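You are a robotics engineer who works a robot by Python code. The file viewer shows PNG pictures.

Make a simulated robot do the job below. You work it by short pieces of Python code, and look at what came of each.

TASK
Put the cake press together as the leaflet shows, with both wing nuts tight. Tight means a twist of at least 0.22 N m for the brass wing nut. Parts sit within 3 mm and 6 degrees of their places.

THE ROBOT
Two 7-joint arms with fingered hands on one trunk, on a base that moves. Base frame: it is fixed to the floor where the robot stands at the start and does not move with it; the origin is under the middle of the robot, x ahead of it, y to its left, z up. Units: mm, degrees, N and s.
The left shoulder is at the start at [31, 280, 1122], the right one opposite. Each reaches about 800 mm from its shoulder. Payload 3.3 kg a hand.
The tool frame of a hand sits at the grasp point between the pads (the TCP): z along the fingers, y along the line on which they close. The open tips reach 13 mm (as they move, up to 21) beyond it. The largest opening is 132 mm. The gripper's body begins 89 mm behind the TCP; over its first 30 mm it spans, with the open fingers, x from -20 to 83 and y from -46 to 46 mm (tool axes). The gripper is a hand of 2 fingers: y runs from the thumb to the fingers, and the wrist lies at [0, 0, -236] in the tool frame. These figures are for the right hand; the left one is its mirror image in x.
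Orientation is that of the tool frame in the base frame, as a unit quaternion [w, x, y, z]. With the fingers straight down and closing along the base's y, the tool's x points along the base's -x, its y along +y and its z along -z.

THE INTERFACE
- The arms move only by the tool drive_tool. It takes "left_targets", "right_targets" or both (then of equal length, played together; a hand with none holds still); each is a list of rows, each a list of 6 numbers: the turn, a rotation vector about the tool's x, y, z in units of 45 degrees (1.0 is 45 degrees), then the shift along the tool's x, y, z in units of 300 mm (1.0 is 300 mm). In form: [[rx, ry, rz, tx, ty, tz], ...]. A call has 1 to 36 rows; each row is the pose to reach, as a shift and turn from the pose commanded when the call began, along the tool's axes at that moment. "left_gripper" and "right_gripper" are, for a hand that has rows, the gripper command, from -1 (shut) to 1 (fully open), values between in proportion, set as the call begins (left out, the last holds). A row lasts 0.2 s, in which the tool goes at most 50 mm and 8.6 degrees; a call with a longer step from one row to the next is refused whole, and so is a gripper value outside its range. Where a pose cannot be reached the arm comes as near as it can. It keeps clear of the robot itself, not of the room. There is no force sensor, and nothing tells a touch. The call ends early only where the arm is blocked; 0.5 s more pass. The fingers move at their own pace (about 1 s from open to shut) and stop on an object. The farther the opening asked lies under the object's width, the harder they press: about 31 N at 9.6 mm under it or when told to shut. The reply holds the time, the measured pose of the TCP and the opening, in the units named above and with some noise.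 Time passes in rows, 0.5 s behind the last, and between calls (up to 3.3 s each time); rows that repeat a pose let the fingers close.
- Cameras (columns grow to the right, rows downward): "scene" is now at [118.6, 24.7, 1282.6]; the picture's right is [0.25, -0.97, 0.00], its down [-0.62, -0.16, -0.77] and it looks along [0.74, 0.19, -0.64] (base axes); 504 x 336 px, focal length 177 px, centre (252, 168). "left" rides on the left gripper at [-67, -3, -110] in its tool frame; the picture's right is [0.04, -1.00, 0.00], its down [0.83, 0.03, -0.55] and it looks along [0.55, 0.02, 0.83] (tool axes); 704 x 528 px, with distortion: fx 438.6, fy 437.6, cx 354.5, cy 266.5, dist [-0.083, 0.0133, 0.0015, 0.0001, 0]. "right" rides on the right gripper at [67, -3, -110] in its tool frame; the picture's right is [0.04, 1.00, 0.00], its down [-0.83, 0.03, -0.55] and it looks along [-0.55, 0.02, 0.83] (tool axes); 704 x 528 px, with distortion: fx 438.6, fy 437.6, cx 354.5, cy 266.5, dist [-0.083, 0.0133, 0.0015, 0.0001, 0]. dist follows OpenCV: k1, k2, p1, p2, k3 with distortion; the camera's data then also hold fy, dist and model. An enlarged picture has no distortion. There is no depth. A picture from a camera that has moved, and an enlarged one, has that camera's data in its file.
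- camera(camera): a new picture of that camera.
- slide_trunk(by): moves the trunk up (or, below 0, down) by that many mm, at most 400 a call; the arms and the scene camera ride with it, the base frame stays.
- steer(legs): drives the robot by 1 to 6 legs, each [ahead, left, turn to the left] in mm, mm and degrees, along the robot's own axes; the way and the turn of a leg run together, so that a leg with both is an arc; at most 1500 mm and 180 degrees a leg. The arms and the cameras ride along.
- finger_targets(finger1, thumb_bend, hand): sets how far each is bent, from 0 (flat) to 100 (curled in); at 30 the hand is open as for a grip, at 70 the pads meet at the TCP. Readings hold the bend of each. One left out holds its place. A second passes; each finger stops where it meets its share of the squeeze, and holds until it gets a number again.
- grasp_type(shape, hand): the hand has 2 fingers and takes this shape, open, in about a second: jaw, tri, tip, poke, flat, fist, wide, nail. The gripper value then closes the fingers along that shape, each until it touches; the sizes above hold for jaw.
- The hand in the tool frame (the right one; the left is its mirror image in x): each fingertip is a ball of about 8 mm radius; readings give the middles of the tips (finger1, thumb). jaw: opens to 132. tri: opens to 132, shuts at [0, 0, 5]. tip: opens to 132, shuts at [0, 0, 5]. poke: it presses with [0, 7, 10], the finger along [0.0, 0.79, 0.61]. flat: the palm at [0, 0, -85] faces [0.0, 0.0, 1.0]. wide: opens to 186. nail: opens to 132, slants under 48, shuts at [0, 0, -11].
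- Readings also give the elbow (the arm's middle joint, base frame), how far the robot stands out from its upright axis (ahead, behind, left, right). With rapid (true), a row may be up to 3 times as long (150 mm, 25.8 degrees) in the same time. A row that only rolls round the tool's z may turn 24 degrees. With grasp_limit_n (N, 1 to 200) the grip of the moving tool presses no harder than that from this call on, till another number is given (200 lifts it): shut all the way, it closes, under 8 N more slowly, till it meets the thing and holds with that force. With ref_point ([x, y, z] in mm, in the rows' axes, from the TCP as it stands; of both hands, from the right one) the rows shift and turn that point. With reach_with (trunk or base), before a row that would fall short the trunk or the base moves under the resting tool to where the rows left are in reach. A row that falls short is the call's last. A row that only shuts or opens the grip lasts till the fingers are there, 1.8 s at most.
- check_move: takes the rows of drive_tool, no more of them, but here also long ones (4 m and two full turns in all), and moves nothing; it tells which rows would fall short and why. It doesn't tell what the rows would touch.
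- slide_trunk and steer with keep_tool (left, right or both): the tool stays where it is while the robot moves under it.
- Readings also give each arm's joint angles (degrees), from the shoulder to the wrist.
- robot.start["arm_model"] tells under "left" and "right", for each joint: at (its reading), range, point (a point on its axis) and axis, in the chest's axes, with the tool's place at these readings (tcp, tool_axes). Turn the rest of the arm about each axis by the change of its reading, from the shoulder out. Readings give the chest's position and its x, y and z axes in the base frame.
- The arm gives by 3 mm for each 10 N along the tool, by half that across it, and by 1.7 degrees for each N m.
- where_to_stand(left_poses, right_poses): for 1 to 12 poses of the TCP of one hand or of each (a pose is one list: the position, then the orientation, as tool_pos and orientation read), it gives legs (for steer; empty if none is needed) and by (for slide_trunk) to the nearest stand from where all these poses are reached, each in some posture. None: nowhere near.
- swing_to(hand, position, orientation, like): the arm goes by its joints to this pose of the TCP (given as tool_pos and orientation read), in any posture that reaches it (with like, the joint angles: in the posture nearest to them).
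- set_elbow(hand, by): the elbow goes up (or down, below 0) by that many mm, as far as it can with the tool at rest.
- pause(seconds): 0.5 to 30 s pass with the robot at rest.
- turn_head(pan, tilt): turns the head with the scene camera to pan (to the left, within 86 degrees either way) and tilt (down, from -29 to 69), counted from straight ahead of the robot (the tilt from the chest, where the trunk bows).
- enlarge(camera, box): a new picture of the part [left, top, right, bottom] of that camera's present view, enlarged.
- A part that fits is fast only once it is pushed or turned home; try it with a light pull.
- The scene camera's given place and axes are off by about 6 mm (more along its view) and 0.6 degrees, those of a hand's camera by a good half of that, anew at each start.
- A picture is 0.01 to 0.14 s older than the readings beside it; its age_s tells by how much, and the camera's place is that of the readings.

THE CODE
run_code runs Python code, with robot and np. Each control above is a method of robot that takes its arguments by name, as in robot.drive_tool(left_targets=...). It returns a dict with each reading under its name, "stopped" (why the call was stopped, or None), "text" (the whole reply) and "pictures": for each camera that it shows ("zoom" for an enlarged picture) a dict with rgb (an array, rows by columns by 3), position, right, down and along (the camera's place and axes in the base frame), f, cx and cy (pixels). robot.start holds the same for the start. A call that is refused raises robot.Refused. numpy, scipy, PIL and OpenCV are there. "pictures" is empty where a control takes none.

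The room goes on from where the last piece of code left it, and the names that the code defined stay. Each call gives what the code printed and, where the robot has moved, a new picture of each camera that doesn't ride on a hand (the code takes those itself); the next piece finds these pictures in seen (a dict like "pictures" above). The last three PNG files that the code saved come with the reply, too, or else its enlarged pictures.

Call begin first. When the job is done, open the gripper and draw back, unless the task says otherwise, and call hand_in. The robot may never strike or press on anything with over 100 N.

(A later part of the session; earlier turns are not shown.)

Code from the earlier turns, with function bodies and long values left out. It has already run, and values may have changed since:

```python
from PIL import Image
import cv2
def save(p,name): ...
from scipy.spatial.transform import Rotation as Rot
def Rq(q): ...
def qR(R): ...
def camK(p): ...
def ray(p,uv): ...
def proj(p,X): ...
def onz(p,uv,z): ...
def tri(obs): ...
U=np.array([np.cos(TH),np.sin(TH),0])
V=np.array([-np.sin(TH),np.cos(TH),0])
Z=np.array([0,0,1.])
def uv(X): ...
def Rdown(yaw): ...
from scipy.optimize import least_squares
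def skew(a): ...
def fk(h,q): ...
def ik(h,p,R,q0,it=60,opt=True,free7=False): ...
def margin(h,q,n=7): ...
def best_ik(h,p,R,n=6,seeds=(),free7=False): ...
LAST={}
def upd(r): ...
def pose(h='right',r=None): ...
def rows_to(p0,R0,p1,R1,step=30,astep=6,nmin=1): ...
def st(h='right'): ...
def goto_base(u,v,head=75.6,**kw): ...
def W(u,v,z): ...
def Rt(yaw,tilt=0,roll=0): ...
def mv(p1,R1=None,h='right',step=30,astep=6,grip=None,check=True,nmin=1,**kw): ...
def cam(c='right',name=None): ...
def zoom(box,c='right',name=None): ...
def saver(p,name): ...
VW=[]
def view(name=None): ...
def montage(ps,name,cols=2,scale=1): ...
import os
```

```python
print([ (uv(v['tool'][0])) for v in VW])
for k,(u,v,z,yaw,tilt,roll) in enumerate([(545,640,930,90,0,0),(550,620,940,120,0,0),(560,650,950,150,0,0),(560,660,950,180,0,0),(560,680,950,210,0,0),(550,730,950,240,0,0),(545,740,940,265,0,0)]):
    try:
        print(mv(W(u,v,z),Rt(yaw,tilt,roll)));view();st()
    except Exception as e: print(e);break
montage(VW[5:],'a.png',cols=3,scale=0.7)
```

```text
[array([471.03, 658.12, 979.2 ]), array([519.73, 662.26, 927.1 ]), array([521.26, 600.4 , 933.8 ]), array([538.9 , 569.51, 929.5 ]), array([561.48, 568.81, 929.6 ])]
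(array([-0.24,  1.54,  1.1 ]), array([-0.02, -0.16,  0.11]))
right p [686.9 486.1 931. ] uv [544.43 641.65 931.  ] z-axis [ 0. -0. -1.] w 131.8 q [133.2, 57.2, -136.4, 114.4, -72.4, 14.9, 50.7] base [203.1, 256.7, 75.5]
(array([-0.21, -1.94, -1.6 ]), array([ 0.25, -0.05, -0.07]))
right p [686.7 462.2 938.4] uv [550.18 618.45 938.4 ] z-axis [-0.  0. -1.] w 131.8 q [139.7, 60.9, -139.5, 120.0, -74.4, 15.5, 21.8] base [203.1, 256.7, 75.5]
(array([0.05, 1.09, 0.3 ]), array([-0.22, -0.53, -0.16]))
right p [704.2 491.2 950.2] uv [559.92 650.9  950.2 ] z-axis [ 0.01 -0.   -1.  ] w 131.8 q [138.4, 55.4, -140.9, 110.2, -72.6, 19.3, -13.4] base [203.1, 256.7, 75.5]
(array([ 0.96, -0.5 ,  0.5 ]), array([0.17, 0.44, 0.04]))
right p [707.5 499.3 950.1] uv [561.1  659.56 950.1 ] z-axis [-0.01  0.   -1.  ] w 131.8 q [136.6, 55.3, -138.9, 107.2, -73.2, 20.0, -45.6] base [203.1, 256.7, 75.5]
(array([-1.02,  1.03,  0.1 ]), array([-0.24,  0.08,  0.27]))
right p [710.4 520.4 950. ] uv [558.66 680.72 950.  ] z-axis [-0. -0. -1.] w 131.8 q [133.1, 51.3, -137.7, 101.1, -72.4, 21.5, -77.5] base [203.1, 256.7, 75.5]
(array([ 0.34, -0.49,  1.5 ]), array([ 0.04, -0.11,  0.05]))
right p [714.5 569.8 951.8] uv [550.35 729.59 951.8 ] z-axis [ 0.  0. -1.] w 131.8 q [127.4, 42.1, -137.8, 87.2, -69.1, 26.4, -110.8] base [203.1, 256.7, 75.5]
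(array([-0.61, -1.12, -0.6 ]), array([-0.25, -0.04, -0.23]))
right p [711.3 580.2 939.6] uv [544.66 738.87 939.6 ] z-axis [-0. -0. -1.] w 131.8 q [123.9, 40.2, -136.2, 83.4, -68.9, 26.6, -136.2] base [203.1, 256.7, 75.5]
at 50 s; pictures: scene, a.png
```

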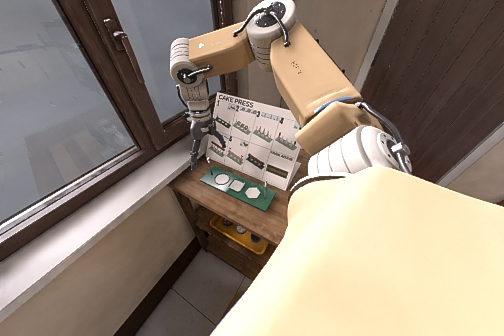

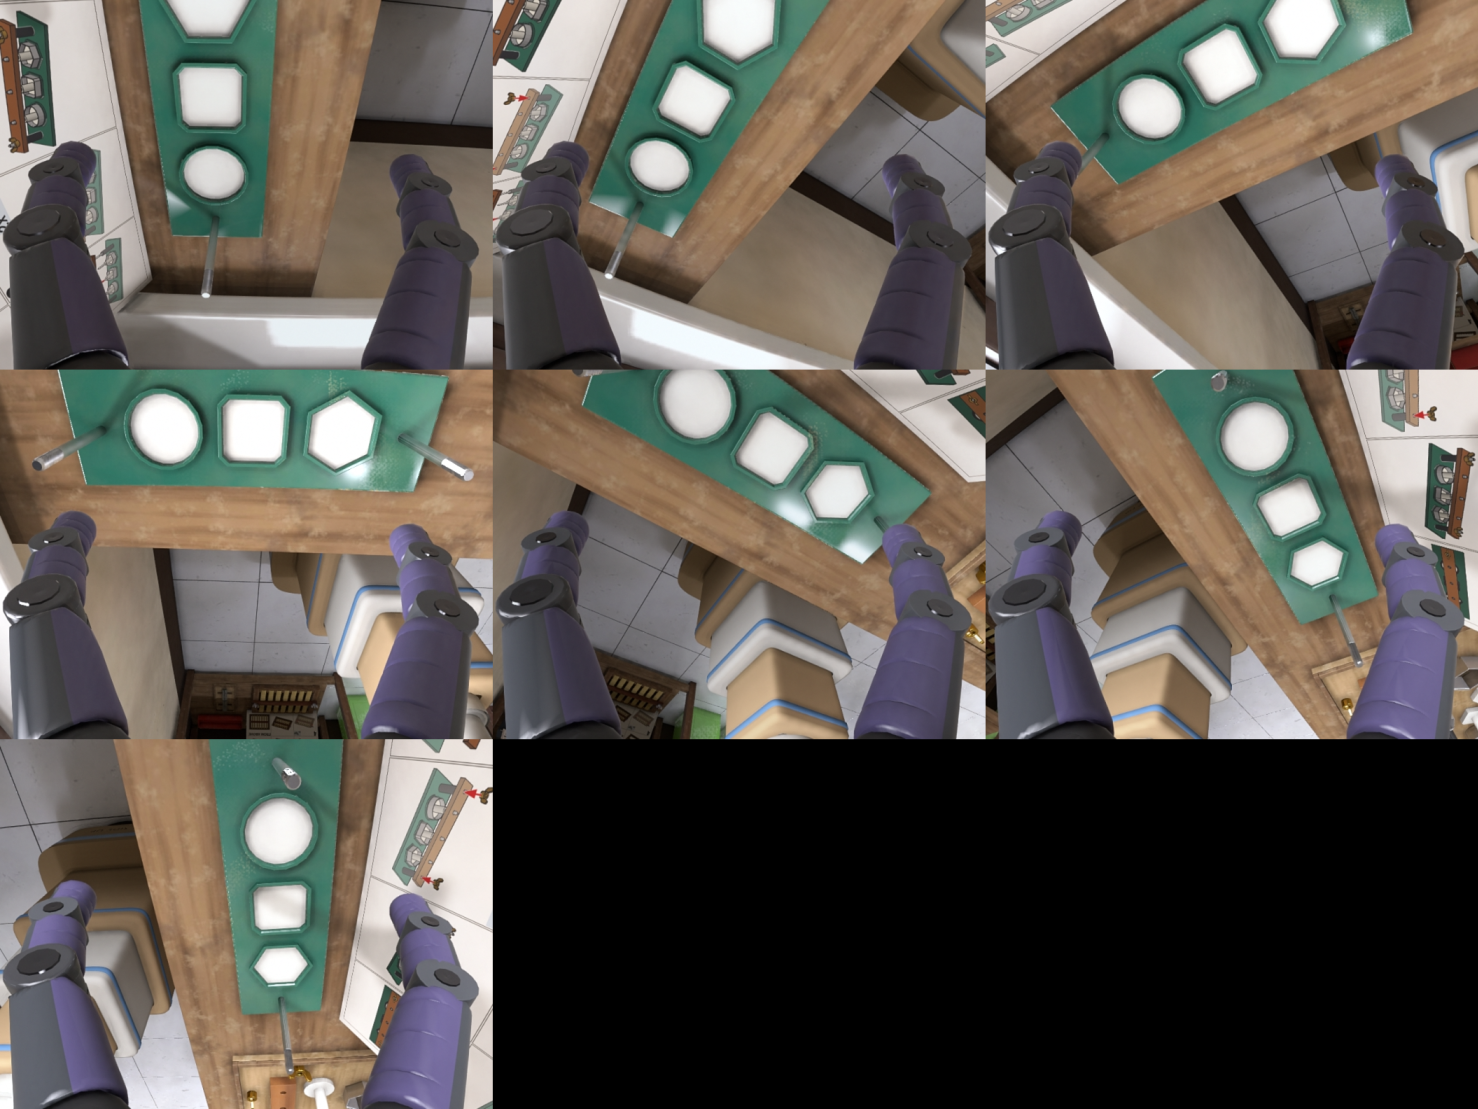

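```python
for k,(u,v,z,yaw,tilt,roll) in enumerate([(540,680,950,180,-20,0),(530,600,940,90,-20,0),(520,600,940,90,0,20),(520,590,940,90,15,0),(520,640,940,45,-15,0),(520,660,940,5,0,-18),(520,660,940,20,0,18)]):
    try:
        mv(W(u,v,z),Rt(yaw,tilt,roll));view();st()
    except Exception as e: print(e);continue
montage(VW[12:],'a.png',cols=3,scale=0.6)
p=VW[-1];print(repr(p['right']),p['dist'].tolist())
np.set_printoptions(precision=4)
for p in VW[:4]:
    t,R=p['tool'];K,d,Rc,c=camK(p);print(R.T@(c-t),(R.T@Rc).T.ravel())
np.set_printoptions(precision=2)
```

```text
right p [691.5 525.4 950.2] uv [539.11 680.86 950.2 ] z-axis [ 0.33 -0.08 -0.94] w 131.8 q [129.1, 33.8, -136.5, 109.2, -77.2, 12.6, -27.1] base [203.1, 256.7, 75.5]
right p [663.5 448.3 938.4] uv [531.17 599.22 938.4 ] z-axis [-0.09 -0.34 -0.94] w 131.8 q [127.3, 44.9, -137.5, 102.4, -79.9, 34.6, 45.0] base [203.1, 256.7, 75.5]
right p [652.3 452.9 941. ] uv [519.18 600.89 941.  ] z-axis [ 0.33 -0.08 -0.94] w 131.8 q [133.1, 37.6, -135.2, 133.5, -76.2, 9.9, 82.6] base [203.1, 256.7, 75.5]
right hand would fall short: row 5 (row 5: joint 3, 4 at its end (1 is at the shoulder); short by 4.0 mm and 3.0 degrees; the last pose is in reach with the trunk moved by 50.0 mm; with reach_with the robot looks for a place from which the rows are in reach)
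right fingertips at the last pose, as now bent (base frame): [[580.0, 461.0, 935.0], [723.0, 424.0, 935.0]]
not in reach
right p [664.7 490.  938.7] uv [521.96 639.91 938.7 ] z-axis [-0.22 -0.13 -0.97] w 131.8 q [128.8, 52.0, -136.4, 99.6, -72.3, 33.6, 86.2] base [203.1, 256.7, 75.5]
right p [667.6 510.5 942. ] uv [519.67 660.49 942.  ] z-axis [ 0.05  0.3  -0.95] w 131.8 q [133.5, 68.2, -128.3, 130.8, -71.0, -2.8, 144.3] base [203.1, 256.7, 75.5]
right p [666.6 510.  938.7] uv [518.83 659.75 938.7 ] z-axis [ 0.04 -0.3  -0.95] w 131.8 q [123.1, 32.8, -137.4, 90.6, -78.6, 34.1, 114.5] base [203.1, 256.7, 75.5]
array([-0.13,  0.94, -0.3 ]) [-0.083, 0.0133, 0.0015, 0.0001, 0.0]
[  67.5781   -3.9197 -110.6744] [ 0.0404  0.9992 -0.0016 -0.8324  0.0328 -0.5532 -0.5527  0.0238  0.833 ]
[  66.7458   -4.3539 -112.6775] [ 0.0401  0.9992  0.0016 -0.8309  0.0343 -0.5553 -0.555   0.021   0.8316]
[  68.017    -4.6154 -110.5124] [ 0.0423  0.9991  0.002  -0.8331  0.0365 -0.552  -0.5516  0.0216  0.8338]
[  68.3883   -5.0326 -110.0603] [ 0.0411  0.9991  0.     -0.8341  0.0344 -0.5504 -0.55    0.0226  0.8348]
at 68 s; pictures: scene, a.png
```

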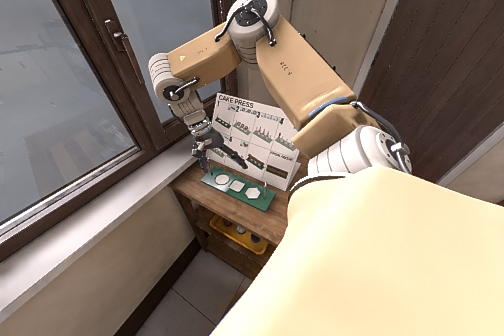

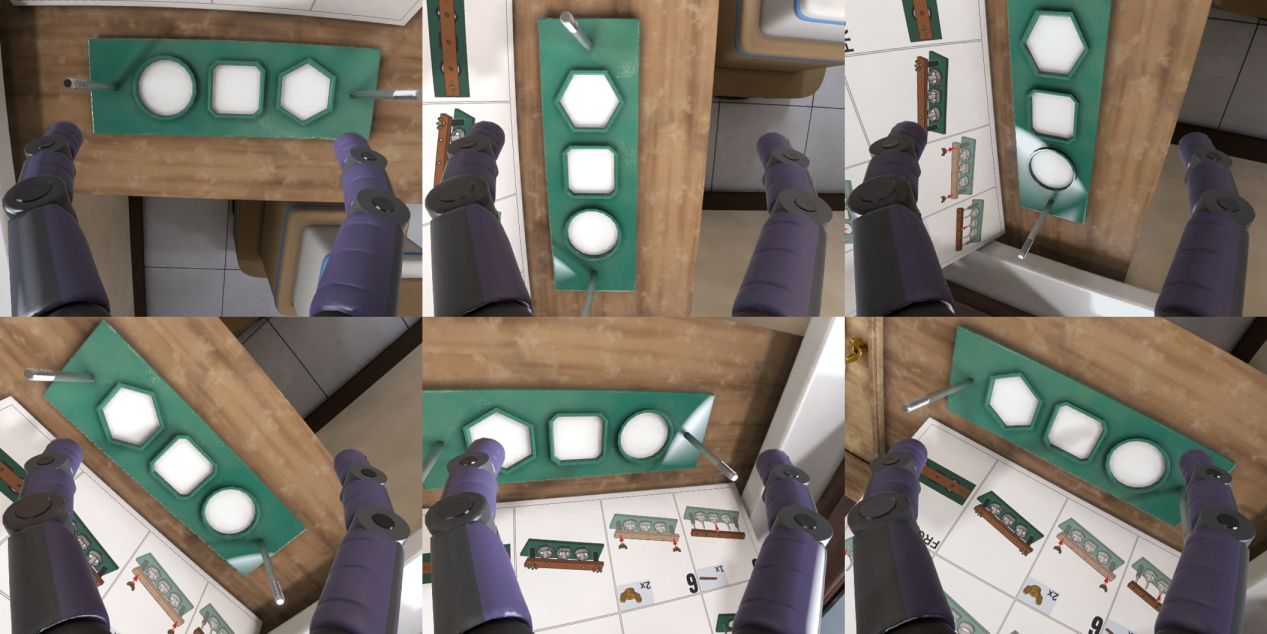

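```python
fmask=np.full((528,704),255,np.uint8)
cv2.fillPoly(fmask,[np.array([(70,195),(145,195),(140,360),(200,528),(0,528),(0,300)]),np.array([(548,215),(615,215),(704,330),(704,528),(485,528),(555,340)])],0)
sift=cv2.SIFT_create(nfeatures=4000,contrastThreshold=0.008,enable_precise_upscale=True) if 'enable_precise_upscale' in (cv2.SIFT_create.__doc__ or '') else cv2.SIFT_create(nfeatures=4000,contrastThreshold=0.008)
print(cv2.__version__)
def feats(p):
    g=cv2.cvtColor(p['rgb'],cv2.COLOR_RGB2GRAY)
    k,d=sift.detectAndCompute(g,fmask)
    d=np.sqrt(d/(d.sum(1,keepdims=True)+1e-9)).astype(np.float32)
    xy=np.array([x.pt for x in k]);K,ds,R,c=camK(p)
    n=cv2.undistortPoints(xy[:,None],K,ds)[:,0]
    return xy,n,d
FT=[feats(p) for p in VW];print([len(f[0]) for f in FT])
def raysN(R,c,n):
    v=np.c_[n,np.ones(len(n))]@R.T;return v/np.linalg.norm(v,axis=1)[:,None]
def mid(c1,v1,c2,v2):
    w=c1-c2;b=(v1*v2).sum(1);d=(v1*w).sum(-1);e=(v2*w).sum(-1);den=1-b*b+1e-12
    s=(b*e-d)/den;t=(e-b*d)/den
    A=c1+s[:,None]*v1;B=c2+t[:,None]*v2
    return (A+B)/2,np.linalg.norm(A-B,axis=1),s,t
def matchall(VW,FT,tol=8):
    MM=[];bf=cv2.BFMatcher()
    for i in range(len(VW)):
        for j in range(i+1,len(VW)):
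            m=bf.knnMatch(FT[i][2],FT[j][2],k=2)
            m=np.array([(a.queryIdx,a.trainIdx) for a,b in m if a.distance<0.75*b.distance])
            if len(m)<8: continue
            _,_,R1,c1=camK(VW[i]);_,_,R2,c2=camK(VW[j])
            X,e,s,t=mid(c1,raysN(R1,c1,FT[i][1][m[:,0]]),c2,raysN(R2,c2,FT[j][1][m[:,1]]))
            ok=(e<tol)&(s>100)&(s<600)&(t>100)&(t<600)&(X[:,2]>735)
            if ok.sum()>=8: MM.append((i,j,m[ok]))
    return MM
MM=matchall(VW,FT);print(len(MM),sum(len(m[2]) for m in MM))
def campose(p,x,mode):
    dR=Rot.from_rotvec(x[:3],degrees=True).as_matrix()
    if mode=='cam':
        _,_,R,c=camK(p);u_,_,vt=np.linalg.svd(R);R=u_@vt
        return R@dR,c+R@x[3:6]
    t,Rt_=p['tool'];return Rt_@RC0@dR,t+Rt_@(TC0+RC0@x[3:6])
RC0=np.array([[0.041,0.9991,0.0],[-0.833,0.0344,-0.552],[-0.552,0.0226,0.8336]]).T;u_,_,vt=np.linalg.svd(RC0);RC0=u_@vt
TC0=np.array([67,-3,-110.])
def res(x,mode):
    P=[campose(p,x,mode) for p in VW];out=[]
    for i,j,m in MM:
        (R1,c1),(R2,c2)=P[i],P[j]
        v1=raysN(R1,c1,FT[i][1][m[:,0]]);v2=raysN(R2,c2,FT[j][1][m[:,1]])
        n=np.cross(v1,v2);n/=np.linalg.norm(n,axis=1)[:,None]
        out.append(n@(c1-c2)*min(1,np.sqrt(60/len(m))))
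    return np.concatenate(out)
for mode in('cam','tool'):
    s=least_squares(res,np.zeros(6),args=(mode,),loss='soft_l1',f_scale=0.3)
    print(mode,s.x,np.median(abs(res(np.zeros(6),mode))),np.median(abs(s.fun)),s.cost)
```

```text
4.12.0
[2044, 1398, 1429, 1285, 1129, 1054, 1134, 1353, 1666, 1494, 1558, 1796, 1149, 1370, 1156, 1452, 1323, 1564]
153 28140
cam [-0.09  0.06  0.47  1.31  0.72 -2.89] 0.9874598783708433 0.34631747627161075 2230.133935351755
tool [0.04 0.18 0.19 1.41 1.61 0.36] 1.152517608556162 0.3978289684963663 2647.077630857416
at 68 s; pictures: none, as the robot has not moved
```

```python
import scipy.sparse as sp
from scipy.sparse.linalg import spsolve
def tracks_from(MM,FT,poses,tol=2.0):
    par={}
    def f(a):
        while par.setdefault(a,a)!=a: par[a]=par[par[a]];a=par[a]
        return a
    for i,j,m in MM:
        (R1,c1),(R2,c2)=poses[i],poses[j]
        X,e,s,t=mid(c1,raysN(R1,c1,FT[i][1][m[:,0]]),c2,raysN(R2,c2,FT[j][1][m[:,1]]))
        for a,b in m[e<tol]: par[f((i,a))]=f((j,b))
    G={}
    for a in list(par): G.setdefault(f(a),[]).append(a)
    return [g for g in G.values() if len(g)>=3 and len(set(i for i,_ in g))==len(g)]
def triN(Rs,cs,ns):
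    A=np.zeros((3,3));b=np.zeros(3)
    for R,c,n in zip(Rs,cs,ns):
        v=R@np.r_[n,1];v/=np.linalg.norm(v);M=np.eye(3)-np.outer(v,v);A+=M;b+=M@c
    return np.linalg.solve(A,b)
def BA(T,FT,poses,prior,sp_=1.0,sr=0.2,iters=12,sig=0.4):
    Rs=np.array([p[0] for p in poses]);cs=np.array([p[1] for p in poses]);nc=len(Rs)
    ci=np.array([i for g in T for i,_ in g]);pi=np.array([k for k,g in enumerate(T) for _ in g]);ob=np.array([FT[i][1][a] for g in T for i,a in g])
    X=np.array([triN([Rs[i] for i,_ in g],[cs[i] for i,_ in g],[FT[i][1][a] for i,a in g]) for g in T])
    f=438/sig
    for it in range(iters):
        Y=np.einsum('nji,nj->ni',Rs[ci],X[pi]-cs[ci]);r=(Y[:,:2]/Y[:,2:]-ob)*f
        e=np.linalg.norm(r,axis=1);sc=max(1.5,8-1.5*it);w=1/np.sqrt(1+(e/sc)**2)
        D=np.zeros((len(Y),2,3));D[:,0,0]=D[:,1,1]=1/Y[:,2];D[:,:,2]=-Y[:,:2]/Y[:,2:]**2;D*=f*w[:,None,None]
        JX=np.einsum('nab,ncb->nac',D,Rs[ci]);S=np.zeros((len(Y),3,3));S[:,0,1]=-Y[:,2];S[:,0,2]=Y[:,1];S[:,1,0]=Y[:,2];S[:,1,2]=-Y[:,0];S[:,2,0]=-Y[:,1];S[:,2,1]=Y[:,0]
        Jf=np.concatenate([D@S,-JX,JX],2)
        cols=np.concatenate([ci[:,None]*6+np.arange(6),nc*6+pi[:,None]*3+np.arange(3)],1)
        J=sp.csr_matrix((Jf.ravel(),(np.repeat(np.arange(2*len(Y)),9),np.repeat(cols,2,0).ravel())),shape=(2*len(Y),nc*6+len(X)*3))
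        rp=np.concatenate([np.r_[Rot.from_matrix(prior[i][0].T@Rs[i]).as_rotvec(),cs[i]-prior[i][1]] for i in range(nc)])
        wp=np.tile(np.r_[[1/np.radians(sr)**2]*3,[1/sp_**2]*3],nc)
        H=J.T@J+sp.diags(np.r_[wp,np.full(len(X)*3,1e-3)]);g=J.T@(r*w[:,None]).ravel();g[:nc*6]+=wp*rp
        d=-spsolve(H.tocsc(),g)
        for i in range(nc): Rs[i]=Rs[i]@Rot.from_rotvec(d[i*6:i*6+3]).as_matrix();cs[i]+=d[i*6+3:i*6+6]
        X+=d[nc*6:].reshape(-1,3)
    return list(zip(Rs,cs)),X,e*sig,pi,ci
xc=least_squares(res,np.zeros(6),args=('cam',),loss='soft_l1',f_scale=0.3).x
xt=least_squares(res,np.zeros(6),args=('tool',),loss='soft_l1',f_scale=0.3).x
P0=[campose(p,xc,'cam') for p in VW]
T=tracks_from(MM,FT,P0);print(len(T))
PB,XB,e,pi,ci=BA(T,FT,P0,P0);print('median px',np.median(e))
def handeye(PB,VW,mode):
    def f(y):
        G=Rot.from_rotvec(y[6:9],degrees=True).as_matrix();c0=W(560,660,800);o=[]
        for (R,c),p in zip(PB,VW):
            R2,c2=campose(p,y[:6],mode)
            o.append(np.r_[Rot.from_matrix(G@R@R2.T).as_rotvec(degrees=True)*4,(G@(c-c0))*(1+y[12]/100)+c0+y[9:12]-c2])
        return np.concatenate(o)
    s=least_squares(f,np.zeros(13));return s.x,s.fun.reshape(-1,6)/np.array([4,4,4,1,1,1])
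for mode in('cam','tool'):
    y,rr=handeye(PB,VW,mode);print(mode,y);print(rr);print(rr.std(0))
```

```text
1393
median px 0.21493701098339257
cam [-0.03  0.28  0.01  0.65  1.24 -1.26 -0.04  0.01  0.48 -0.27  0.17  1.58 -1.05]
[[-0.06  0.02  0.04 -0.06  0.32  0.29]
 [ 0.03  0.1  -0.05  0.8   0.58 -0.17]
 [ 0.07 -0.04  0.02  0.05  0.05 -0.5 ]
 [ 0.1  -0.05  0.04 -0.05  0.44  0.58]
 [-0.02  0.07  0.05  0.15 -0.99  0.9 ]
 [ 0.01  0.13  0.09 -0.34 -0.42  0.19]
 [ 0.04 -0.03 -0.01  0.21  0.08 -1.26]
 [ 0.07  0.04 -0.08 -0.32 -0.05  0.28]
 [ 0.05 -0.04 -0.02 -0.7  -0.48 -0.63]
 [-0.04 -0.04  0.    0.03 -0.66  0.23]
 [-0.03  0.    0.04  0.   -0.24  0.89]
 [-0.07 -0.05  0.11 -0.65  0.14 -0.25]
 [ 0.08 -0.08 -0.04  0.16  0.4   0.54]
 [-0.02  0.01 -0.01  0.63  0.27 -0.23]
 [ 0.03 -0.03 -0.03  0.82 -0.08  0.8 ]
 [-0.09  0.01 -0.09  0.76 -0.31 -0.13]
 [-0.05  0.11 -0.03 -1.11  0.63 -1.13]
 [-0.07 -0.07  0.05 -0.4   0.34 -0.39]]
[0.06 0.06 0.05 0.52 0.43 0.62]
tool [-0.07  0.22  0.13  1.3   1.71 -1.   -0.01  0.02  0.34 -0.31  1.63  2.11 -1.71]
[[ 0.   -0.    0.02 -0.28  0.58 -0.63]
 [-0.09 -0.04 -0.11  0.81  0.09  1.42]
 [-0.05 -0.01  0.09 -0.17 -0.47 -1.12]
 [-0.    0.06  0.05  0.86 -0.36 -0.52]
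 [ 0.18 -0.04 -0.07  0.07  0.55 -0.33]
 [ 0.02  0.01 -0.04 -0.01  0.12 -0.26]
 [ 0.02 -0.05  0.04 -0.28  0.29  0.49]
 [ 0.08  0.17 -0.1   0.1  -0.87  0.05]
 [ 0.08 -0.03  0.08 -1.04  0.01 -0.07]
 [ 0.05 -0.02 -0.02  0.18 -0.89  0.84]
 [ 0.02 -0.07 -0.1  -0.44 -0.2  -1.02]
 [-0.06 -0.03  0.04 -0.32  1.3  -0.1 ]
 [-0.08 -0.05 -0.11  0.69 -0.33 -0.36]
 [-0.    0.08  0.1   0.11  0.58  0.49]
 [-0.08  0.03 -0.03  0.56 -0.68  0.86]
 [-0.03 -0.01  0.06 -0.62  0.81  0.13]
 [ 0.04  0.02  0.13 -0.75 -0.6  -0.27]
 [-0.04  0.04 -0.09  0.53  0.06  0.42]]
[0.07 0.06 0.08 0.53 0.59 0.64]
at 68 s; pictures: none, as the robot has not moved
```

```python
def orth(R):
    u_,_,vt=np.linalg.svd(R);return u_@vt
rel=[(p['tool'][1].T@(camK(p)[3]-p['tool'][0]),p['tool'][1].T@orth(camK(p)[2])) for p in VW]
TC0=np.mean([a for a,_ in rel],0);RC0=orth(np.mean([b for _,b in rel],0));print(TC0,np.std([a for a,_ in rel],0));print(RC0.T.round(4).tolist())
def avgpose(p,x):
    R1,c1=campose(p,x,'cam');R2,c2=campose(p,x,'tool');return orth(R1+R2),(c1+c2)/2
def handeye2(PB,VW):
    c0=W(560,660,800)
    def f(y):
        G=Rot.from_rotvec(y[6:9],degrees=True).as_matrix();o=[]
        for (R,c),p in zip(PB,VW):
            R2,c2=avgpose(p,y[:6])
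            o.append(np.r_[Rot.from_matrix(G@R@R2.T).as_rotvec(degrees=True)*8,(G@(c-c0))*(1+y[12]/100)+c0+y[9:12]-c2])
        return np.concatenate(o)
    s=least_squares(f,np.zeros(13));cov=np.linalg.inv(s.jac.T@s.jac)*np.mean(s.fun**2)
    return s.x,s.fun.reshape(-1,6)/np.array([8,8,8,1,1,1]),np.sqrt(np.diag(cov))
HE=handeye2(PB,VW)[0][:6]
for k in range(2):
    P0=[avgpose(p,HE) for p in VW]
    T=tracks_from(MM,FT,PB if k else P0,tol=1.0 if k else 2)
    PB,XB,e,pi,ci=BA(T,FT,P0,P0,sp_=0.4,sr=0.05)
    y,rr,sd=handeye2(PB,VW);HE=y[:6];print(len(T),np.median(e),y,rr.std(0));print(sd)
for i in range(3): print(camK(cam())[3],camK(cam('scene'))[3])
```

```text
[  67.61   -2.78 -111.15] [0.96 1.35 0.98]
[[0.041, 0.9992, -0.0001], [-0.8327, 0.0341, -0.5527], [-0.5523, 0.0227, 0.8334]]
1388 0.21665268763611129 [-0.03  0.24  0.06  0.89  1.39 -0.51 -0.   -0.    0.    0.   -0.   -0.05  0.02] [0.03 0.03 0.05 0.41 0.3  0.4 ]
[0.01 0.03 0.04 0.12 0.23 0.56 0.01 0.01 0.05 0.11 0.1  0.48 0.23]
1406 0.21438358811169225 [-0.03  0.24  0.06  0.91  1.4  -0.5  -0.   -0.   -0.   -0.    0.    0.02 -0.01] [0.03 0.03 0.05 0.41 0.31 0.4 ]
[0.01 0.03 0.04 0.12 0.23 0.57 0.01 0.01 0.05 0.11 0.1  0.48 0.24]
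[ 596.9  532.7 1045.8] [ 295.6  303.2 1339.3]
[ 596.9  532.7 1045.8] [ 295.6  303.2 1339.3]
[ 596.9  532.7 1045.8] [ 295.6  303.2 1339.3]
at 68 s; pictures: none, as the robot has not moved
```

```python
def setpose(p,R,c):
    q=dict(p);q['right'],q['down'],q['along']=R[:,0].copy(),R[:,1].copy(),R[:,2].copy();q['position']=np.array(c);return q
CV=[setpose(p,*PB[i]) for i,p in enumerate(VW)]
TUV=np.array([U,V,Z])  # base->uv
def projf(p,X):
    K,d,R,c=camK(p);Y=(np.asarray(X,float)-c)@np.linalg.inv(R).T
    x=Y[...,0]/Y[...,2];y=Y[...,1]/Y[...,2];r2=x*x+y*y
    k=1+d[0]*r2+d[1]*r2*r2
    return np.stack([K[0,0]*(x*k+2*d[2]*x*y+d[3]*(r2+2*x*x))+K[0,2],K[1,1]*(y*k+d[2]*(r2+2*y*y)+2*d[3]*x*y)+K[1,2]],-1)
def ortho(p,u0,v0,z,hu,hv,res=0.25,grid=10):
    us=u0+hu-np.arange(int(2*hu/res))*res;vs=v0+hv-np.arange(int(2*hv/res))*res
    X=us[:,None,None]*U+vs[None,:,None]*V+z*Z
    m=projf(p,X).astype(np.float32)
    im=cv2.remap(p['rgb'],m[...,0],m[...,1],cv2.INTER_CUBIC)
    if grid:
        for u in np.arange(np.ceil((u0-hu)/grid)*grid,u0+hu,grid):
            y=int(round((u0+hu-u)/res));cv2.line(im,(0,y),(8,y),(255,0,0),1);cv2.putText(im,'%d'%u,(9,y+4),0,0.35,(255,0,0),1)
        for v in np.arange(np.ceil((v0-hv)/grid)*grid,v0+hv,grid):
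            x=int(round((v0+hv-v)/res));cv2.line(im,(x,0),(x,8),(255,0,0),1);cv2.putText(im,'%d'%v,(x-10,20),0,0.35,(255,0,0),1)
    return im
XU=XB@TUV.T
sel=(XU[:,0]>460)&(XU[:,0]<510)&(abs(XU[:,2]-758)<15);print('table z',np.percentile(XU[sel,2],[10,25,50,75,90]),sel.sum())
sel=(XU[:,0]>525)&(XU[:,0]<610)&(XU[:,1]>520)&(XU[:,1]<800)&(abs(XU[:,2]-768)<25);print('base z',np.histogram(XU[sel,2],np.arange(755,785,1)))
montage([ortho(CV[i],565,660,768,65,175,0.25) for i in (1,12)],'a.png',cols=1)
```

```text
Traceback (most recent call last):
  File "code19", line 23, in <module>
    sel=(XU[:,0]>460)&(XU[:,0]<510)&(abs(XU[:,2]-758)<15);print('table z',np.percentile(XU[sel,2],[10,25,50,75,90]),sel.sum())
                                                                          ~~~~~~~~~~~~~^^^^^^^^^^^^^^^^^^^^^^^^^^^^
IndexError: index -1 is out of bounds for axis 0 with size 0
at 68 s; pictures: none, as the robot has not moved
```

```python
print(np.percentile(XU,[1,10,50,90,99],axis=0))
sel=(XU[:,0]<620)&(XU[:,1]>520)&(XU[:,1]<800);h=np.histogram(XU[sel,2],np.arange(735,800,1));print([(int(a),int(b)) for a,b in zip(h[1],h[0]) if b])
print(XU[sel][::6].round(1)[:60].tolist())
```

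```text
[[446.72 419.57 778.41]
 [464.19 504.91 779.84]
 [544.19 674.89 780.44]
 [687.89 821.35 844.04]
 [717.61 871.44 896.21]]
[(750, 1), (778, 7), (779, 73), (780, 415), (781, 18), (782, 3), (783, 4), (785, 1), (787, 1), (788, 2), (789, 6), (790, 2), (791, 3), (792, 6), (793, 12), (794, 9), (795, 8), (796, 6), (797, 1), (798, 13)]
[[498.9, 521.6, 779.9], [496.0, 553.2, 780.1], [504.9, 566.7, 780.5], [509.3, 581.7, 780.4], [489.8, 608.0, 780.2], [507.4, 609.5, 780.2], [504.2, 613.2, 780.2], [500.6, 625.5, 780.3], [506.2, 633.8, 780.2], [509.3, 654.4, 780.8], [505.9, 681.3, 780.3], [511.5, 687.5, 780.2], [490.8, 711.4, 780.1], [497.5, 725.7, 780.3], [499.0, 754.3, 780.2], [506.3, 787.3, 780.4], [478.7, 795.2, 779.9], [506.9, 580.6, 780.4], [485.7, 664.8, 780.2], [508.9, 691.1, 780.2], [489.7, 546.6, 780.6], [494.0, 631.9, 780.3], [510.3, 579.8, 780.7], [486.7, 619.0, 780.1], [488.6, 638.6, 780.5], [534.9, 714.5, 794.8], [599.1, 633.6, 796.4], [465.7, 583.3, 780.6], [473.6, 604.1, 780.1], [470.1, 628.2, 780.2], [506.9, 631.7, 780.1], [470.6, 657.5, 780.2], [503.5, 679.4, 780.1], [471.9, 687.1, 780.3], [464.5, 729.3, 780.3], [465.1, 767.3, 780.2], [470.5, 551.1, 780.3], [494.1, 631.9, 780.3], [469.0, 521.2, 780.2], [476.1, 684.2, 780.2], [471.3, 702.7, 780.0], [462.9, 770.5, 780.6], [481.2, 625.9, 780.6], [470.1, 617.2, 780.6], [468.0, 788.9, 780.1], [458.8, 735.2, 780.2], [476.5, 614.1, 779.6], [599.4, 637.2, 794.1], [461.4, 676.5, 780.4], [553.5, 747.2, 805.0], [608.0, 626.4, 793.4], [508.4, 635.0, 780.3], [450.3, 610.6, 780.3], [504.5, 676.6, 780.5], [465.5, 664.1, 779.7], [470.1, 680.4, 780.2], [449.9, 681.7, 780.1], [458.3, 710.7, 779.6], [456.6, 619.5, 780.3], [445.9, 704.8, 779.9]]
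at 68 s; pictures: none, as the robot has not moved
```

```python
ZT=780.2
montage([ortho(CV[i],550,650,792,65,175,0.25) for i in (1,12)],'a.png',cols=1)
```

```text
at 68 s; pictures: a.png
```

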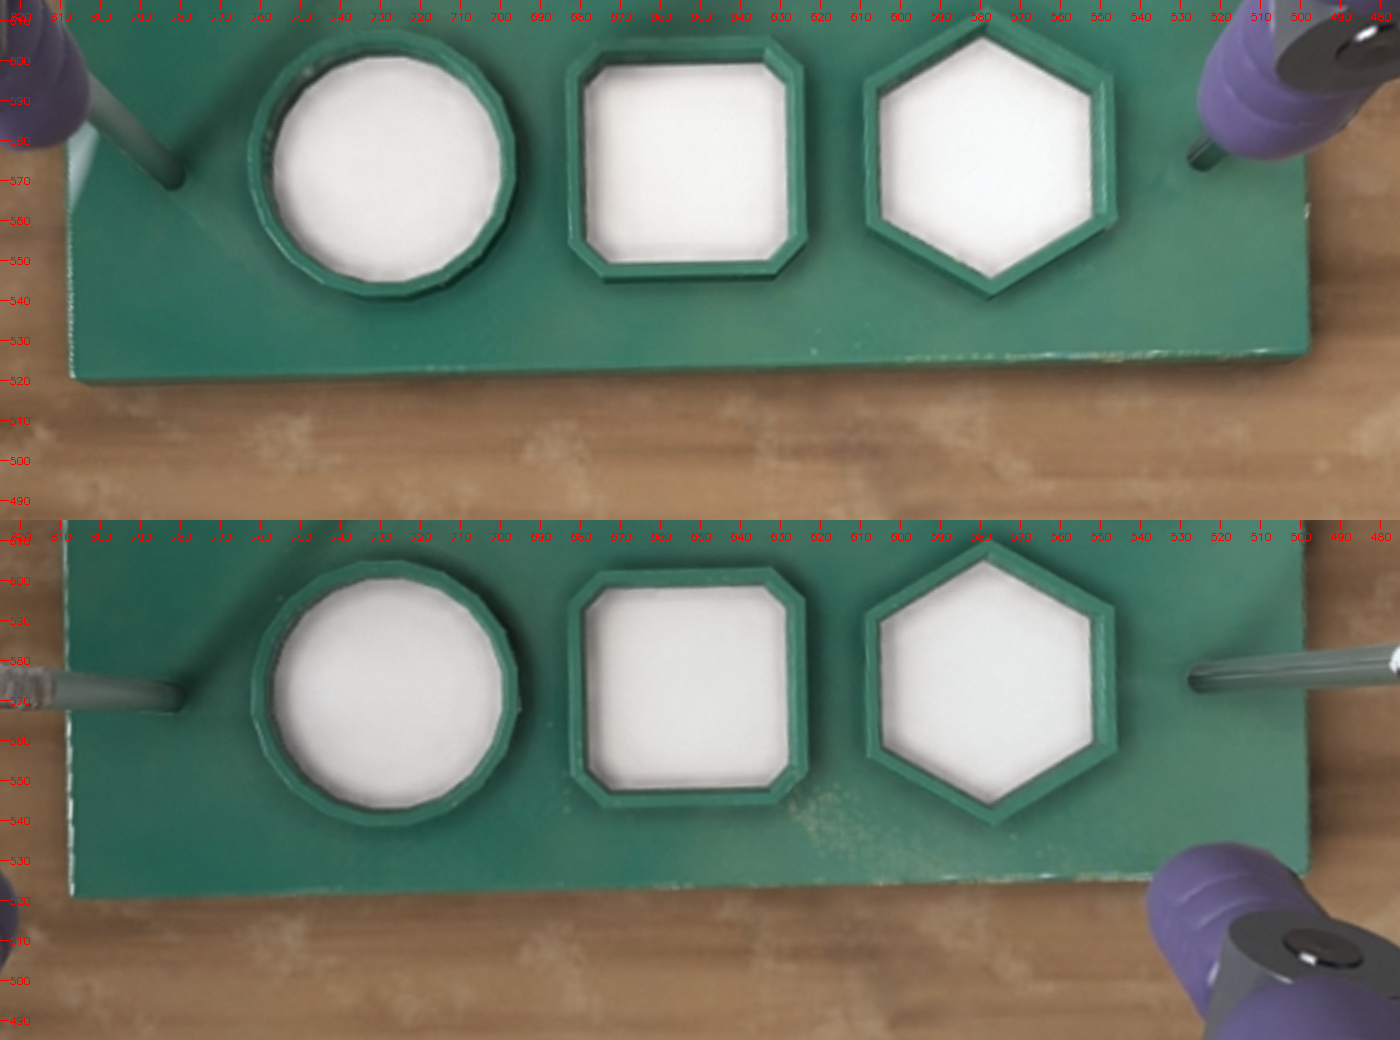

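```python
from scipy.ndimage import map_coordinates,gaussian_filter
def poly(P,n=8,closed=True,trim=0.12):
    P=np.array(P,float);Q=np.roll(P,-1,0)
    if not closed: P,Q=P[:-1],Q[:-1]
    t=np.linspace(trim,1-trim,n)[None,:,None]
    X=P[:,None]*(1-t)+Q[:,None]*t;D=np.repeat((Q-P)[:,None],n,1)
    D=D/np.linalg.norm(D,axis=-1,keepdims=True)
    return X.reshape(-1,3),D.reshape(-1,3)
def circ(c,r,R=np.eye(3),n=36,a0=0,a1=360):
    a=np.radians(np.linspace(a0,a1,n,endpoint=False))
    return np.array(c)+r*(np.cos(a)[:,None]*R[:,0]+np.sin(a)[:,None]*R[:,1]),-np.sin(a)[:,None]*R[:,0]+np.cos(a)[:,None]*R[:,1]
def sil(A,B,r,cam_,n=10):
    A=np.array(A);B=np.array(B);d=(B-A)/np.linalg.norm(B-A);w=cam_-A;w=w-(w@d)*d;L=np.linalg.norm(w);w/=L;s=np.cross(d,w)
    k=r/L;t=np.linspace(0,1,n)[:,None];C=A*(1-t)+B*t
    return np.r_[C+r*(k*w+np.sqrt(1-k*k)*s),C+r*(k*w-np.sqrt(1-k*k)*s)],np.tile(d,(2*n,1))
def arc(c,r,R,cam_,near=True,n=14,half=75):
    w=R.T@(cam_-np.array(c));a=np.degrees(np.arctan2(w[1],w[0]))+(0 if near else 180)
    return circ(c,r,R,n,a-half,a+half+2*half/(n-1))
def cat(L): return np.concatenate([a for a,_ in L]),np.concatenate([b for _,b in L])
def edges(p,x,n,rng_):
    if 'g' not in p: p['g']=[gaussian_filter(p['rgb'][...,k].astype(np.float32),0.7) for k in range(3)]
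    s=np.arange(-rng_-1,rng_+1.01,0.25);t=np.c_[-n[:,1],n[:,0]]
    prof=0
    for o in(-1.5,0,1.5):
        P=x[:,None]+s[None,:,None]*n[:,None]+o*t[:,None]
        prof=prof+np.stack([map_coordinates(g,[P[...,1],P[...,0]],order=1,mode='nearest') for g in p['g']],-1)/3
    G=np.linalg.norm(prof[:,4:]-prof[:,:-4],axis=-1);ss=s[2:-2]
    Gw=G*np.exp(-0.5*(ss/(rng_*0.8))**2)
    pk=np.zeros_like(G,bool);pk[:,1:-1]=(G[:,1:-1]>=G[:,2:])&(G[:,1:-1]>=G[:,:-2])
    k=np.argmax(Gw*pk,1);i=np.arange(len(x));k=np.clip(k,1,len(ss)-2)
    a,b,c=G[i,k-1],G[i,k],G[i,k+1];off=np.clip(0.5*(a-c)/(a-2*b+c-1e-9),-1,1)*0.25
    return ss[k]+off,b*pk[i,k]
def efit(model,x0,views,free=None,rngs=(6,4,3,2),thr=4,mask=None,prior=None,verbose=True):
    # model(x,cam)->(X,D) in base frame; x0 dict
    x=dict(x0);free=free or list(x)
    for rg in rngs:
        data=[]
        for p in views:
            c=np.array(p['position']);X,D=model(x,c);a=projf(p,X);b=projf(p,X+0.2*D);t=b-a;t/=np.linalg.norm(t,axis=1)[:,None];n=np.c_[-t[:,1],t[:,0]]
            H,Wd=p['rgb'].shape[:2];ok=(a[:,0]>4)&(a[:,0]<Wd-5)&(a[:,1]>4)&(a[:,1]<H-5)&((X-c)@p['along']>20)
            m=p.get('mask',mask)
            if m is not None: ok&=m[np.clip(a[:,1],0,H-1).astype(int),np.clip(a[:,0],0,Wd-1).astype(int)]>0
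            d,g=edges(p,a,n,rg*p.get('sc',1));ok&=g>thr/np.sqrt(p.get('sc',1))
            data.append((p,c,ok,(a+d[:,None]*n)[ok],n[ok],np.minimum(1,g[ok]/15)**0.5/p.get('sc',1)))
        def f(y):
            xx=dict(x);xx.update(zip(free,y))
            o=[((projf(p,model(xx,c)[0][ok])-e)*n).sum(1)*w for p,c,ok,e,n,w in data]
            if prior: o.append(np.array([(xx[k]-m_)/s_*0.3 for k,(m_,s_) in prior.items()]))
            return np.concatenate(o)
        s=least_squares(f,[x[k] for k in free],loss='cauchy',f_scale=max(0.3,rg/8),diff_step=None,x_scale=1.0)
        x.update(zip(free,map(float,s.x)))
    if verbose: print({k:round(x[k],2) for k in free},'n',len(s.fun),'med',round(float(np.median(abs(s.fun))),2))
    return x
def overlay(p,X,S=2,pad=25,crop=True,col=(255,0,0),size=None):
    a=projf(p,X);H,Wd=p['rgb'].shape[:2]
    x0,y0,x1,y1=(max(0,int(a[:,0].min())-pad),max(0,int(a[:,1].min())-pad),min(Wd,int(a[:,0].max())+pad),min(H,int(a[:,1].max())+pad)) if crop else (0,0,Wd,H)
    if x1<=x0+5 or y1<=y0+5: return np.zeros((10,10,3),np.uint8)
    if size: S=size/max(x1-x0,y1-y0)
    im=cv2.resize(p['rgb'][y0:y1,x0:x1],None,fx=S,fy=S,interpolation=cv2.INTER_CUBIC)
    for q in a:
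        if abs(q).max()<5000: cv2.circle(im,(int(round(((q[0]-x0+.5)*S-.5)*16)),int(round(((q[1]-y0+.5)*S-.5)*16))),18,col,-1,cv2.LINE_AA,4)
    return im
def frame(x,pre=''):
    R=TUV.T@Rot.from_euler('ZYX',[x.get(pre+'yaw',0),x.get(pre+'ry',0),x.get(pre+'rx',0)],degrees=True).as_matrix()
    return W(x[pre+'u'],x[pre+'v'],x[pre+'z']),R
def ngon(n,ap,ph=0):  # apothem; ph = direction of a flat's normal
    a=np.radians(ph+180/n+np.arange(n)*360/n);r=ap/np.cos(np.pi/n);return np.c_[r*np.cos(a),r*np.sin(a),0*a]
def sq8(h,c): return np.array([(h,-h+c,0),(h,h-c,0),(h-c,h,0),(-h+c,h,0),(-h,h-c,0),(-h,-h+c,0),(-h+c,-h,0),(h-c,-h,0)],float)
def m_base(x,c):
    o,R=frame(x);T=lambda P:np.array(P,float)@R.T+o;L=[]
    a,b=x['a'],x['b'];L.append(poly(T([(a,b,0),(-a,b,0),(-a,-b,0),(a,-b,0)]),20))
    for s in(1,-1):
        L.append(sil(T([0,s*x['s'],8]),T([0,s*x['s'],x['H']-8]),x['r'],c,12))
        L.append(arc(T([0,s*x['s'],x['H']]),x['r']-x['ch'],R,c,False,6,50))
    h=x['h']
    for t in(0,x['t']):
        L.append(circ(T([0,x['d'],h]),x['rr']+t,R))
        L.append(poly(T(sq8(x['sq']+t,x['sc']+t*0.586)+[0,0,h]),4))
        L.append(poly(T(ngon(6,x['hx']+t,90)+[0,-x['d'],h]),6))
    return cat(L)
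xb=dict(u=573.8,v=653,z=792,yaw=1.1,a=50,b=155,s=129,H=100,r=4,ch=0.5,h=5,t=3,d=75,rr=29.5,sq=26,sc=6,hx=27.5)
print(tri([(CV[0],(549,243)),(CV[4],(325,489)),(CV[3],(462,484))]))
X=tri([(CV[0],(549,243)),(CV[4],(325,489)),(CV[3],(462,484))])[0];print(uv(X))
xb['H']=X[2]-792
xb=efit(m_base,xb,CV,mask=fmask,rngs=(4,3,2,1.5,1.5))
montage([overlay(CV[i],m_base(xb,CV[i]['position'])[0],size=1400) for i in (1,12)],'a.png',cols=1)
```

```text
(array([747.  , 615.8 , 888.53]), [0.7, 1.1, 0.5])
[570.39 782.22 888.53]
{'u': 573.07, 'v': 653.81, 'z': 792.54, 'yaw': 1.07, 'a': 49.87, 'b': 154.84, 's': 128.3, 'H': 96.99, 'r': 4.01, 'ch': 1.12, 'h': 5.53, 't': 3.9, 'd': 74.16, 'rr': 28.84, 'sq': 25.17, 'sc': 5.7, 'hx': 26.65} n 5231 med 0.3
at 68 s; pictures: a.png
```

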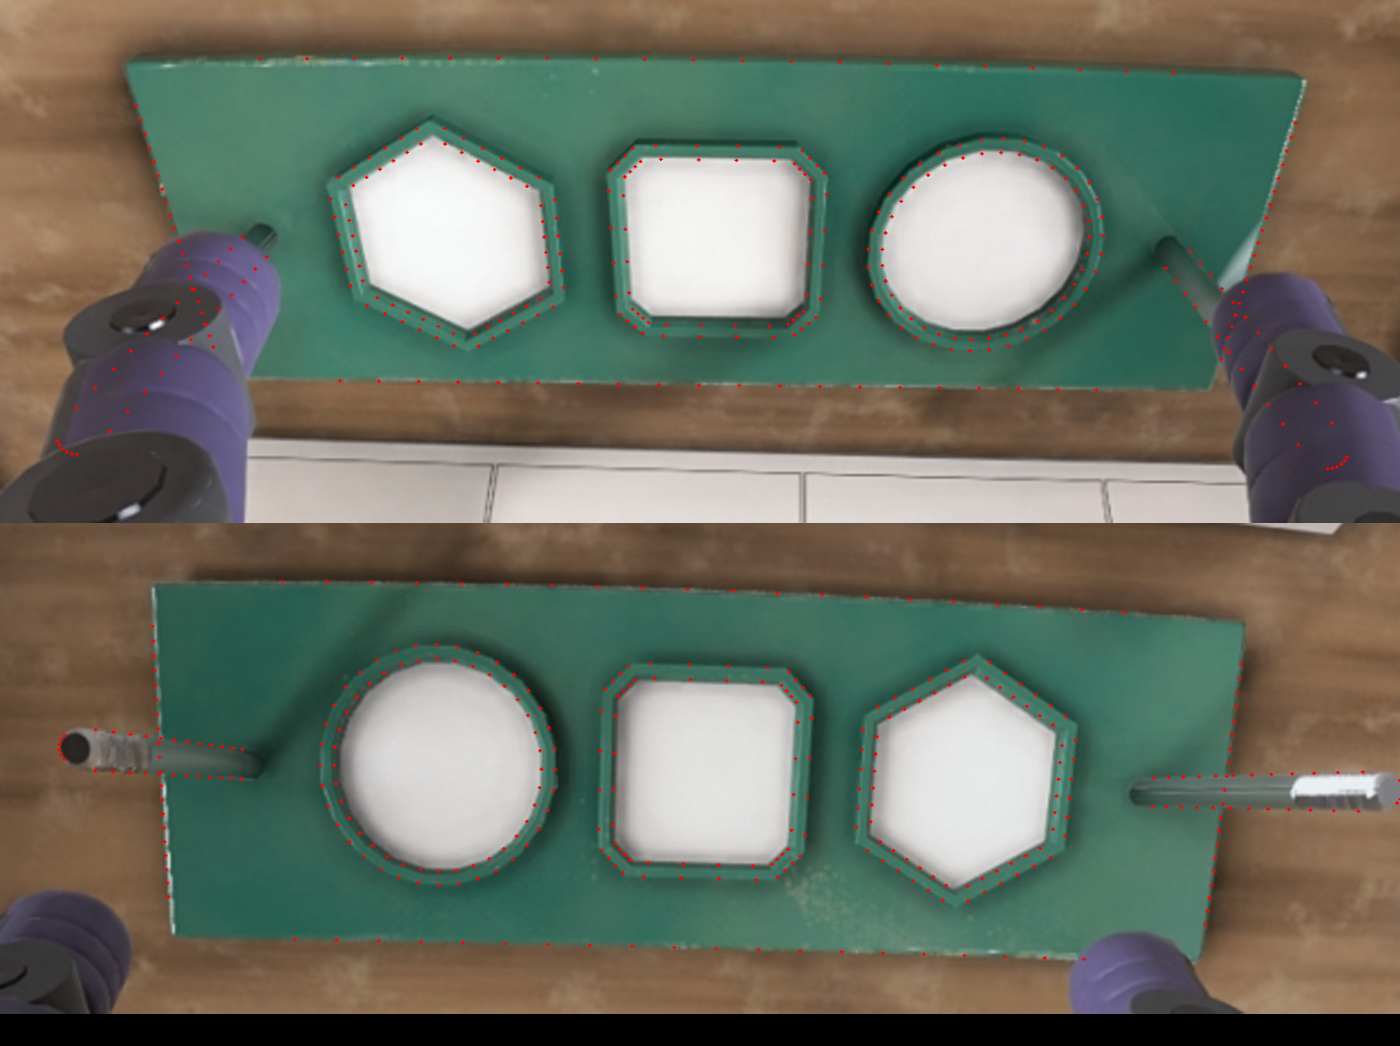

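```python
mv(W(560,600,990),Rt(60,0));st()
goto_base(135,-40)
st()
VT=[]
def viewT():
    upd(robot.pause(seconds=0.5))
    p=cam();p['q']=LAST['right_joint angles'];p['basepose']=LAST['robot x, y, heading'];VT.append(p);return p
for (u,v,z,yaw,tilt) in [(620,300,970,0,0),(620,200,970,0,0),(640,90,970,0,0),(680,100,970,90,0),(600,250,970,90,0)]:
    try:
        mv(W(u,v,z),Rt(yaw,tilt));viewT();st()
    except Exception as e: print(e)
montage(VT,'a.png',cols=2)
```

```text
right p [690.5 441.4 989.6] uv [559.03 599.25 989.6 ] z-axis [-0.01 -0.   -1.  ] w 131.8 q [151.5, 62.9, -140.3, 121.7, -82.6, 23.3, 79.1] base [203.1, 256.7, 75.5]
base [138.98 -43.09] 75.7
right p [608.6 106.5 989.6] uv [562.99 254.51 989.6 ] z-axis [-0.   -0.01 -1.  ] w 131.8 q [151.6, 62.8, -140.3, 121.7, -82.8, 23.4, 79.3] base [123.9, -76.3, 75.7]
right p [676.4 136.7 969.9] uv [621.15 300.62 969.9 ] z-axis [ 0.  0. -1.] w 131.8 q [141.9, 62.0, -140.5, 101.2, -81.9, 19.8, 120.7] base [124.0, -75.9, 75.7]
right hand would fall short: row 2, 3, 4 (row 2: joint 3, 5 at its end (1 is at the shoulder); short by 15.0 mm and 0.0 degrees; another posture of the arm reaches the last pose; with reach_with the robot looks for a place from which the rows are in reach)
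right fingertips at the last pose, as now bent (base frame): [[667.0, 111.0, 965.0], [631.0, -32.0, 965.0]]
not in reach
right hand would fall short: row 2, 3, 4, 5, 6, 7, 8 (row 2: joint 3, 5 at its end (1 is at the shoulder); short by 19.0 mm and 0.0 degrees; another posture of the arm reaches the last pose; with reach_with the robot looks for a place from which the rows are in reach)
right fingertips at the last pose, as now bent (base frame): [[660.0, -1.0, 965.0], [623.0, -144.0, 965.0]]
not in reach
right hand would fall short: row 3, 4, 5, 6, 7, 8, 9, 10, 11, 12, 13, 14, 15, 16 (row 3: joint 3, 5 at its end (1 is at the shoulder); short by 8.0 mm and 3.0 degrees; another posture of the arm reaches the last pose; with reach_with the robot looks for a place from which the rows are in reach)
right fingertips at the last pose, as now bent (base frame): [[611.0, -54.0, 965.0], [754.0, -91.0, 965.0]]
not in reach
right p [641.2  93.2 969. ] uv [597.88 249.73 969.  ] z-axis [-0.  0. -1.] w 131.8 q [153.0, 69.0, -144.8, 118.4, -85.0, 18.4, 40.4] base [124.0, -75.9, 75.7]
at 80 s; pictures: scene, a.png
```

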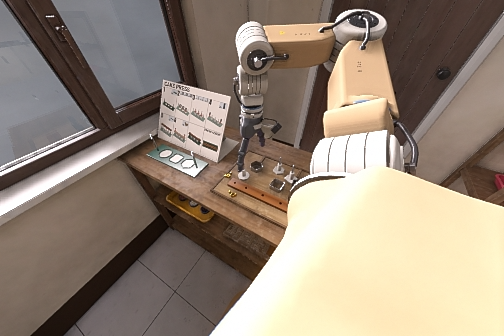

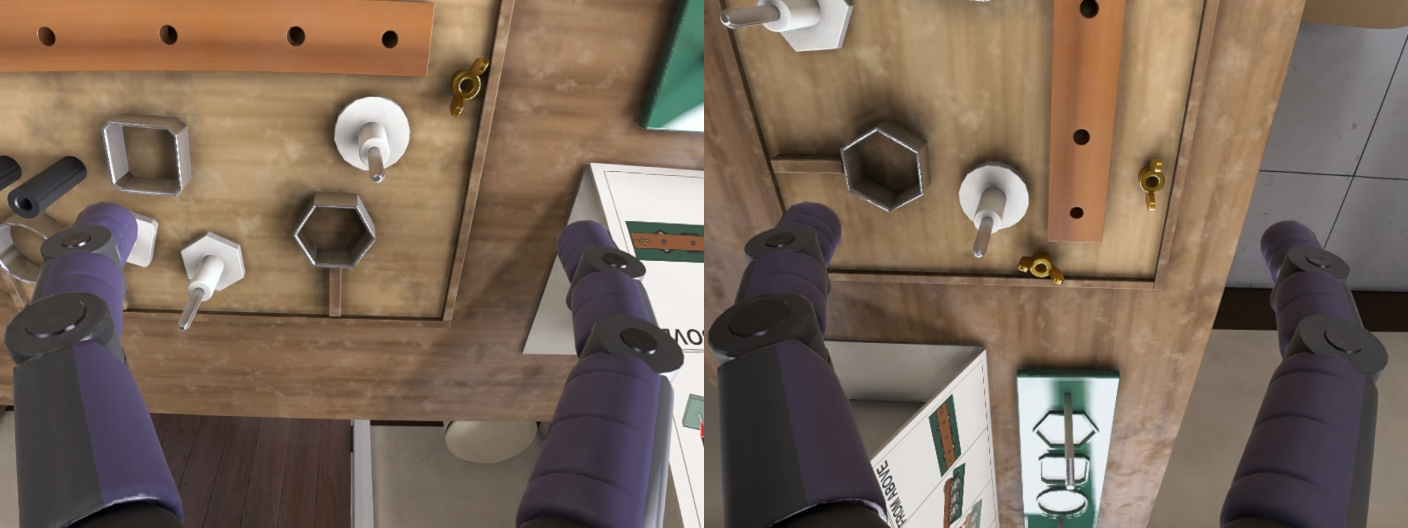

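```python
def trunk(z):
    by=z-LAST['chest position'][2]
    if abs(by)>8: upd(robot.slide_trunk(by=float(by),keep_tool='right'))
    print('chest',uv(np.array(LAST['chest position'])))
trunk(1310);st()
for (u,v,z,yaw,tilt) in [(640,200,970,0,0),(660,90,970,0,0),(700,100,970,90,0),(700,230,970,90,0),(720,230,970,180,0),(720,100,970,180,0),(690,200,970,260,0),(640,280,970,260,0),(600,300,970,180,0)]:
    try:
        mv(W(u,v,z),Rt(yaw,tilt));viewT();st()
    except Exception as e: print(e)
montage(VT[2:],'a.png',cols=3,scale=0.75)
```

```text
chest [ 139.88  -39.35 1307.  ]
right p [642.3  92.4 970.4] uv [599.14 249.23 970.4 ] z-axis [-0.  0. -1.] w 131.8 q [127.5, 70.0, -146.5, 114.9, -65.7, 2.3, 39.3] base [124.0, -75.9, 75.7]
right p [669.9  34.  967.9] uv [640.4  199.53 967.9 ] z-axis [-0.  0. -1.] w 131.8 q [111.1, 88.7, -120.5, 116.1, -80.9, -3.9, 116.9] base [124.0, -75.9, 75.7]
right p [660.6 -76.9 973.1] uv [658.97  89.8  973.1 ] z-axis [ 0.  0. -1.] w 131.8 q [80.7, 111.8, -94.2, 130.0, -77.4, -5.8, 107.8] base [124.0, -75.9, 75.7]
right p [704.1 -75.  967.2] uv [700.63 102.46 967.2 ] z-axis [-0. -0. -1.] w 131.8 q [62.3, 110.2, -83.7, 118.6, -67.9, -1.1, 8.5] base [124.0, -75.9, 75.7]
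right p [734.3  48.5 971.7] uv [699.17 229.59 971.7 ] z-axis [ 0.  0. -1.] w 131.8 q [64.4, 85.5, -70.2, 95.7, -84.0, -2.8, 9.6] base [124.0, -75.9, 75.7]
right p [755.1  40.9 970.3] uv [721.21 227.4  970.3 ] z-axis [-0.   -0.01 -1.  ] w 131.8 q [63.4, 85.1, -69.0, 89.3, -84.4, -2.1, -86.3] base [124.0, -75.9, 75.7]
right p [721.4 -81.8 968.6] uv [719.08 100.17 968.6 ] z-axis [ 0.  0. -1.] w 131.8 q [62.8, 110.6, -84.7, 114.2, -67.0, 0.2, -85.8] base [124.0, -75.9, 75.7]
right p [719.   22.7 970.8] uv [690.77 200.79 970.8 ] z-axis [-0.01 -0.   -1.  ] w 131.8 q [59.4, 90.7, -68.5, 104.2, -80.7, -1.8, -156.4] base [124.0, -75.9, 75.7]
right p [686.1 112.2 968.8] uv [636.64 279.3  968.8 ] z-axis [ 0.  0. -1.] w 131.8 q [78.2, 73.7, -83.9, 96.1, -84.7, -4.1, -148.3] base [124.0, -75.9, 75.7]
right p [658.1 141.5 971.1] uv [602.23 300.72 971.1 ] z-axis [ 0. -0. -1.] w 131.8 q [98.5, 66.9, -111.1, 98.9, -75.9, 1.0, -58.1] base [124.0, -75.9, 75.7]
at 110 s; pictures: scene, a.png
```

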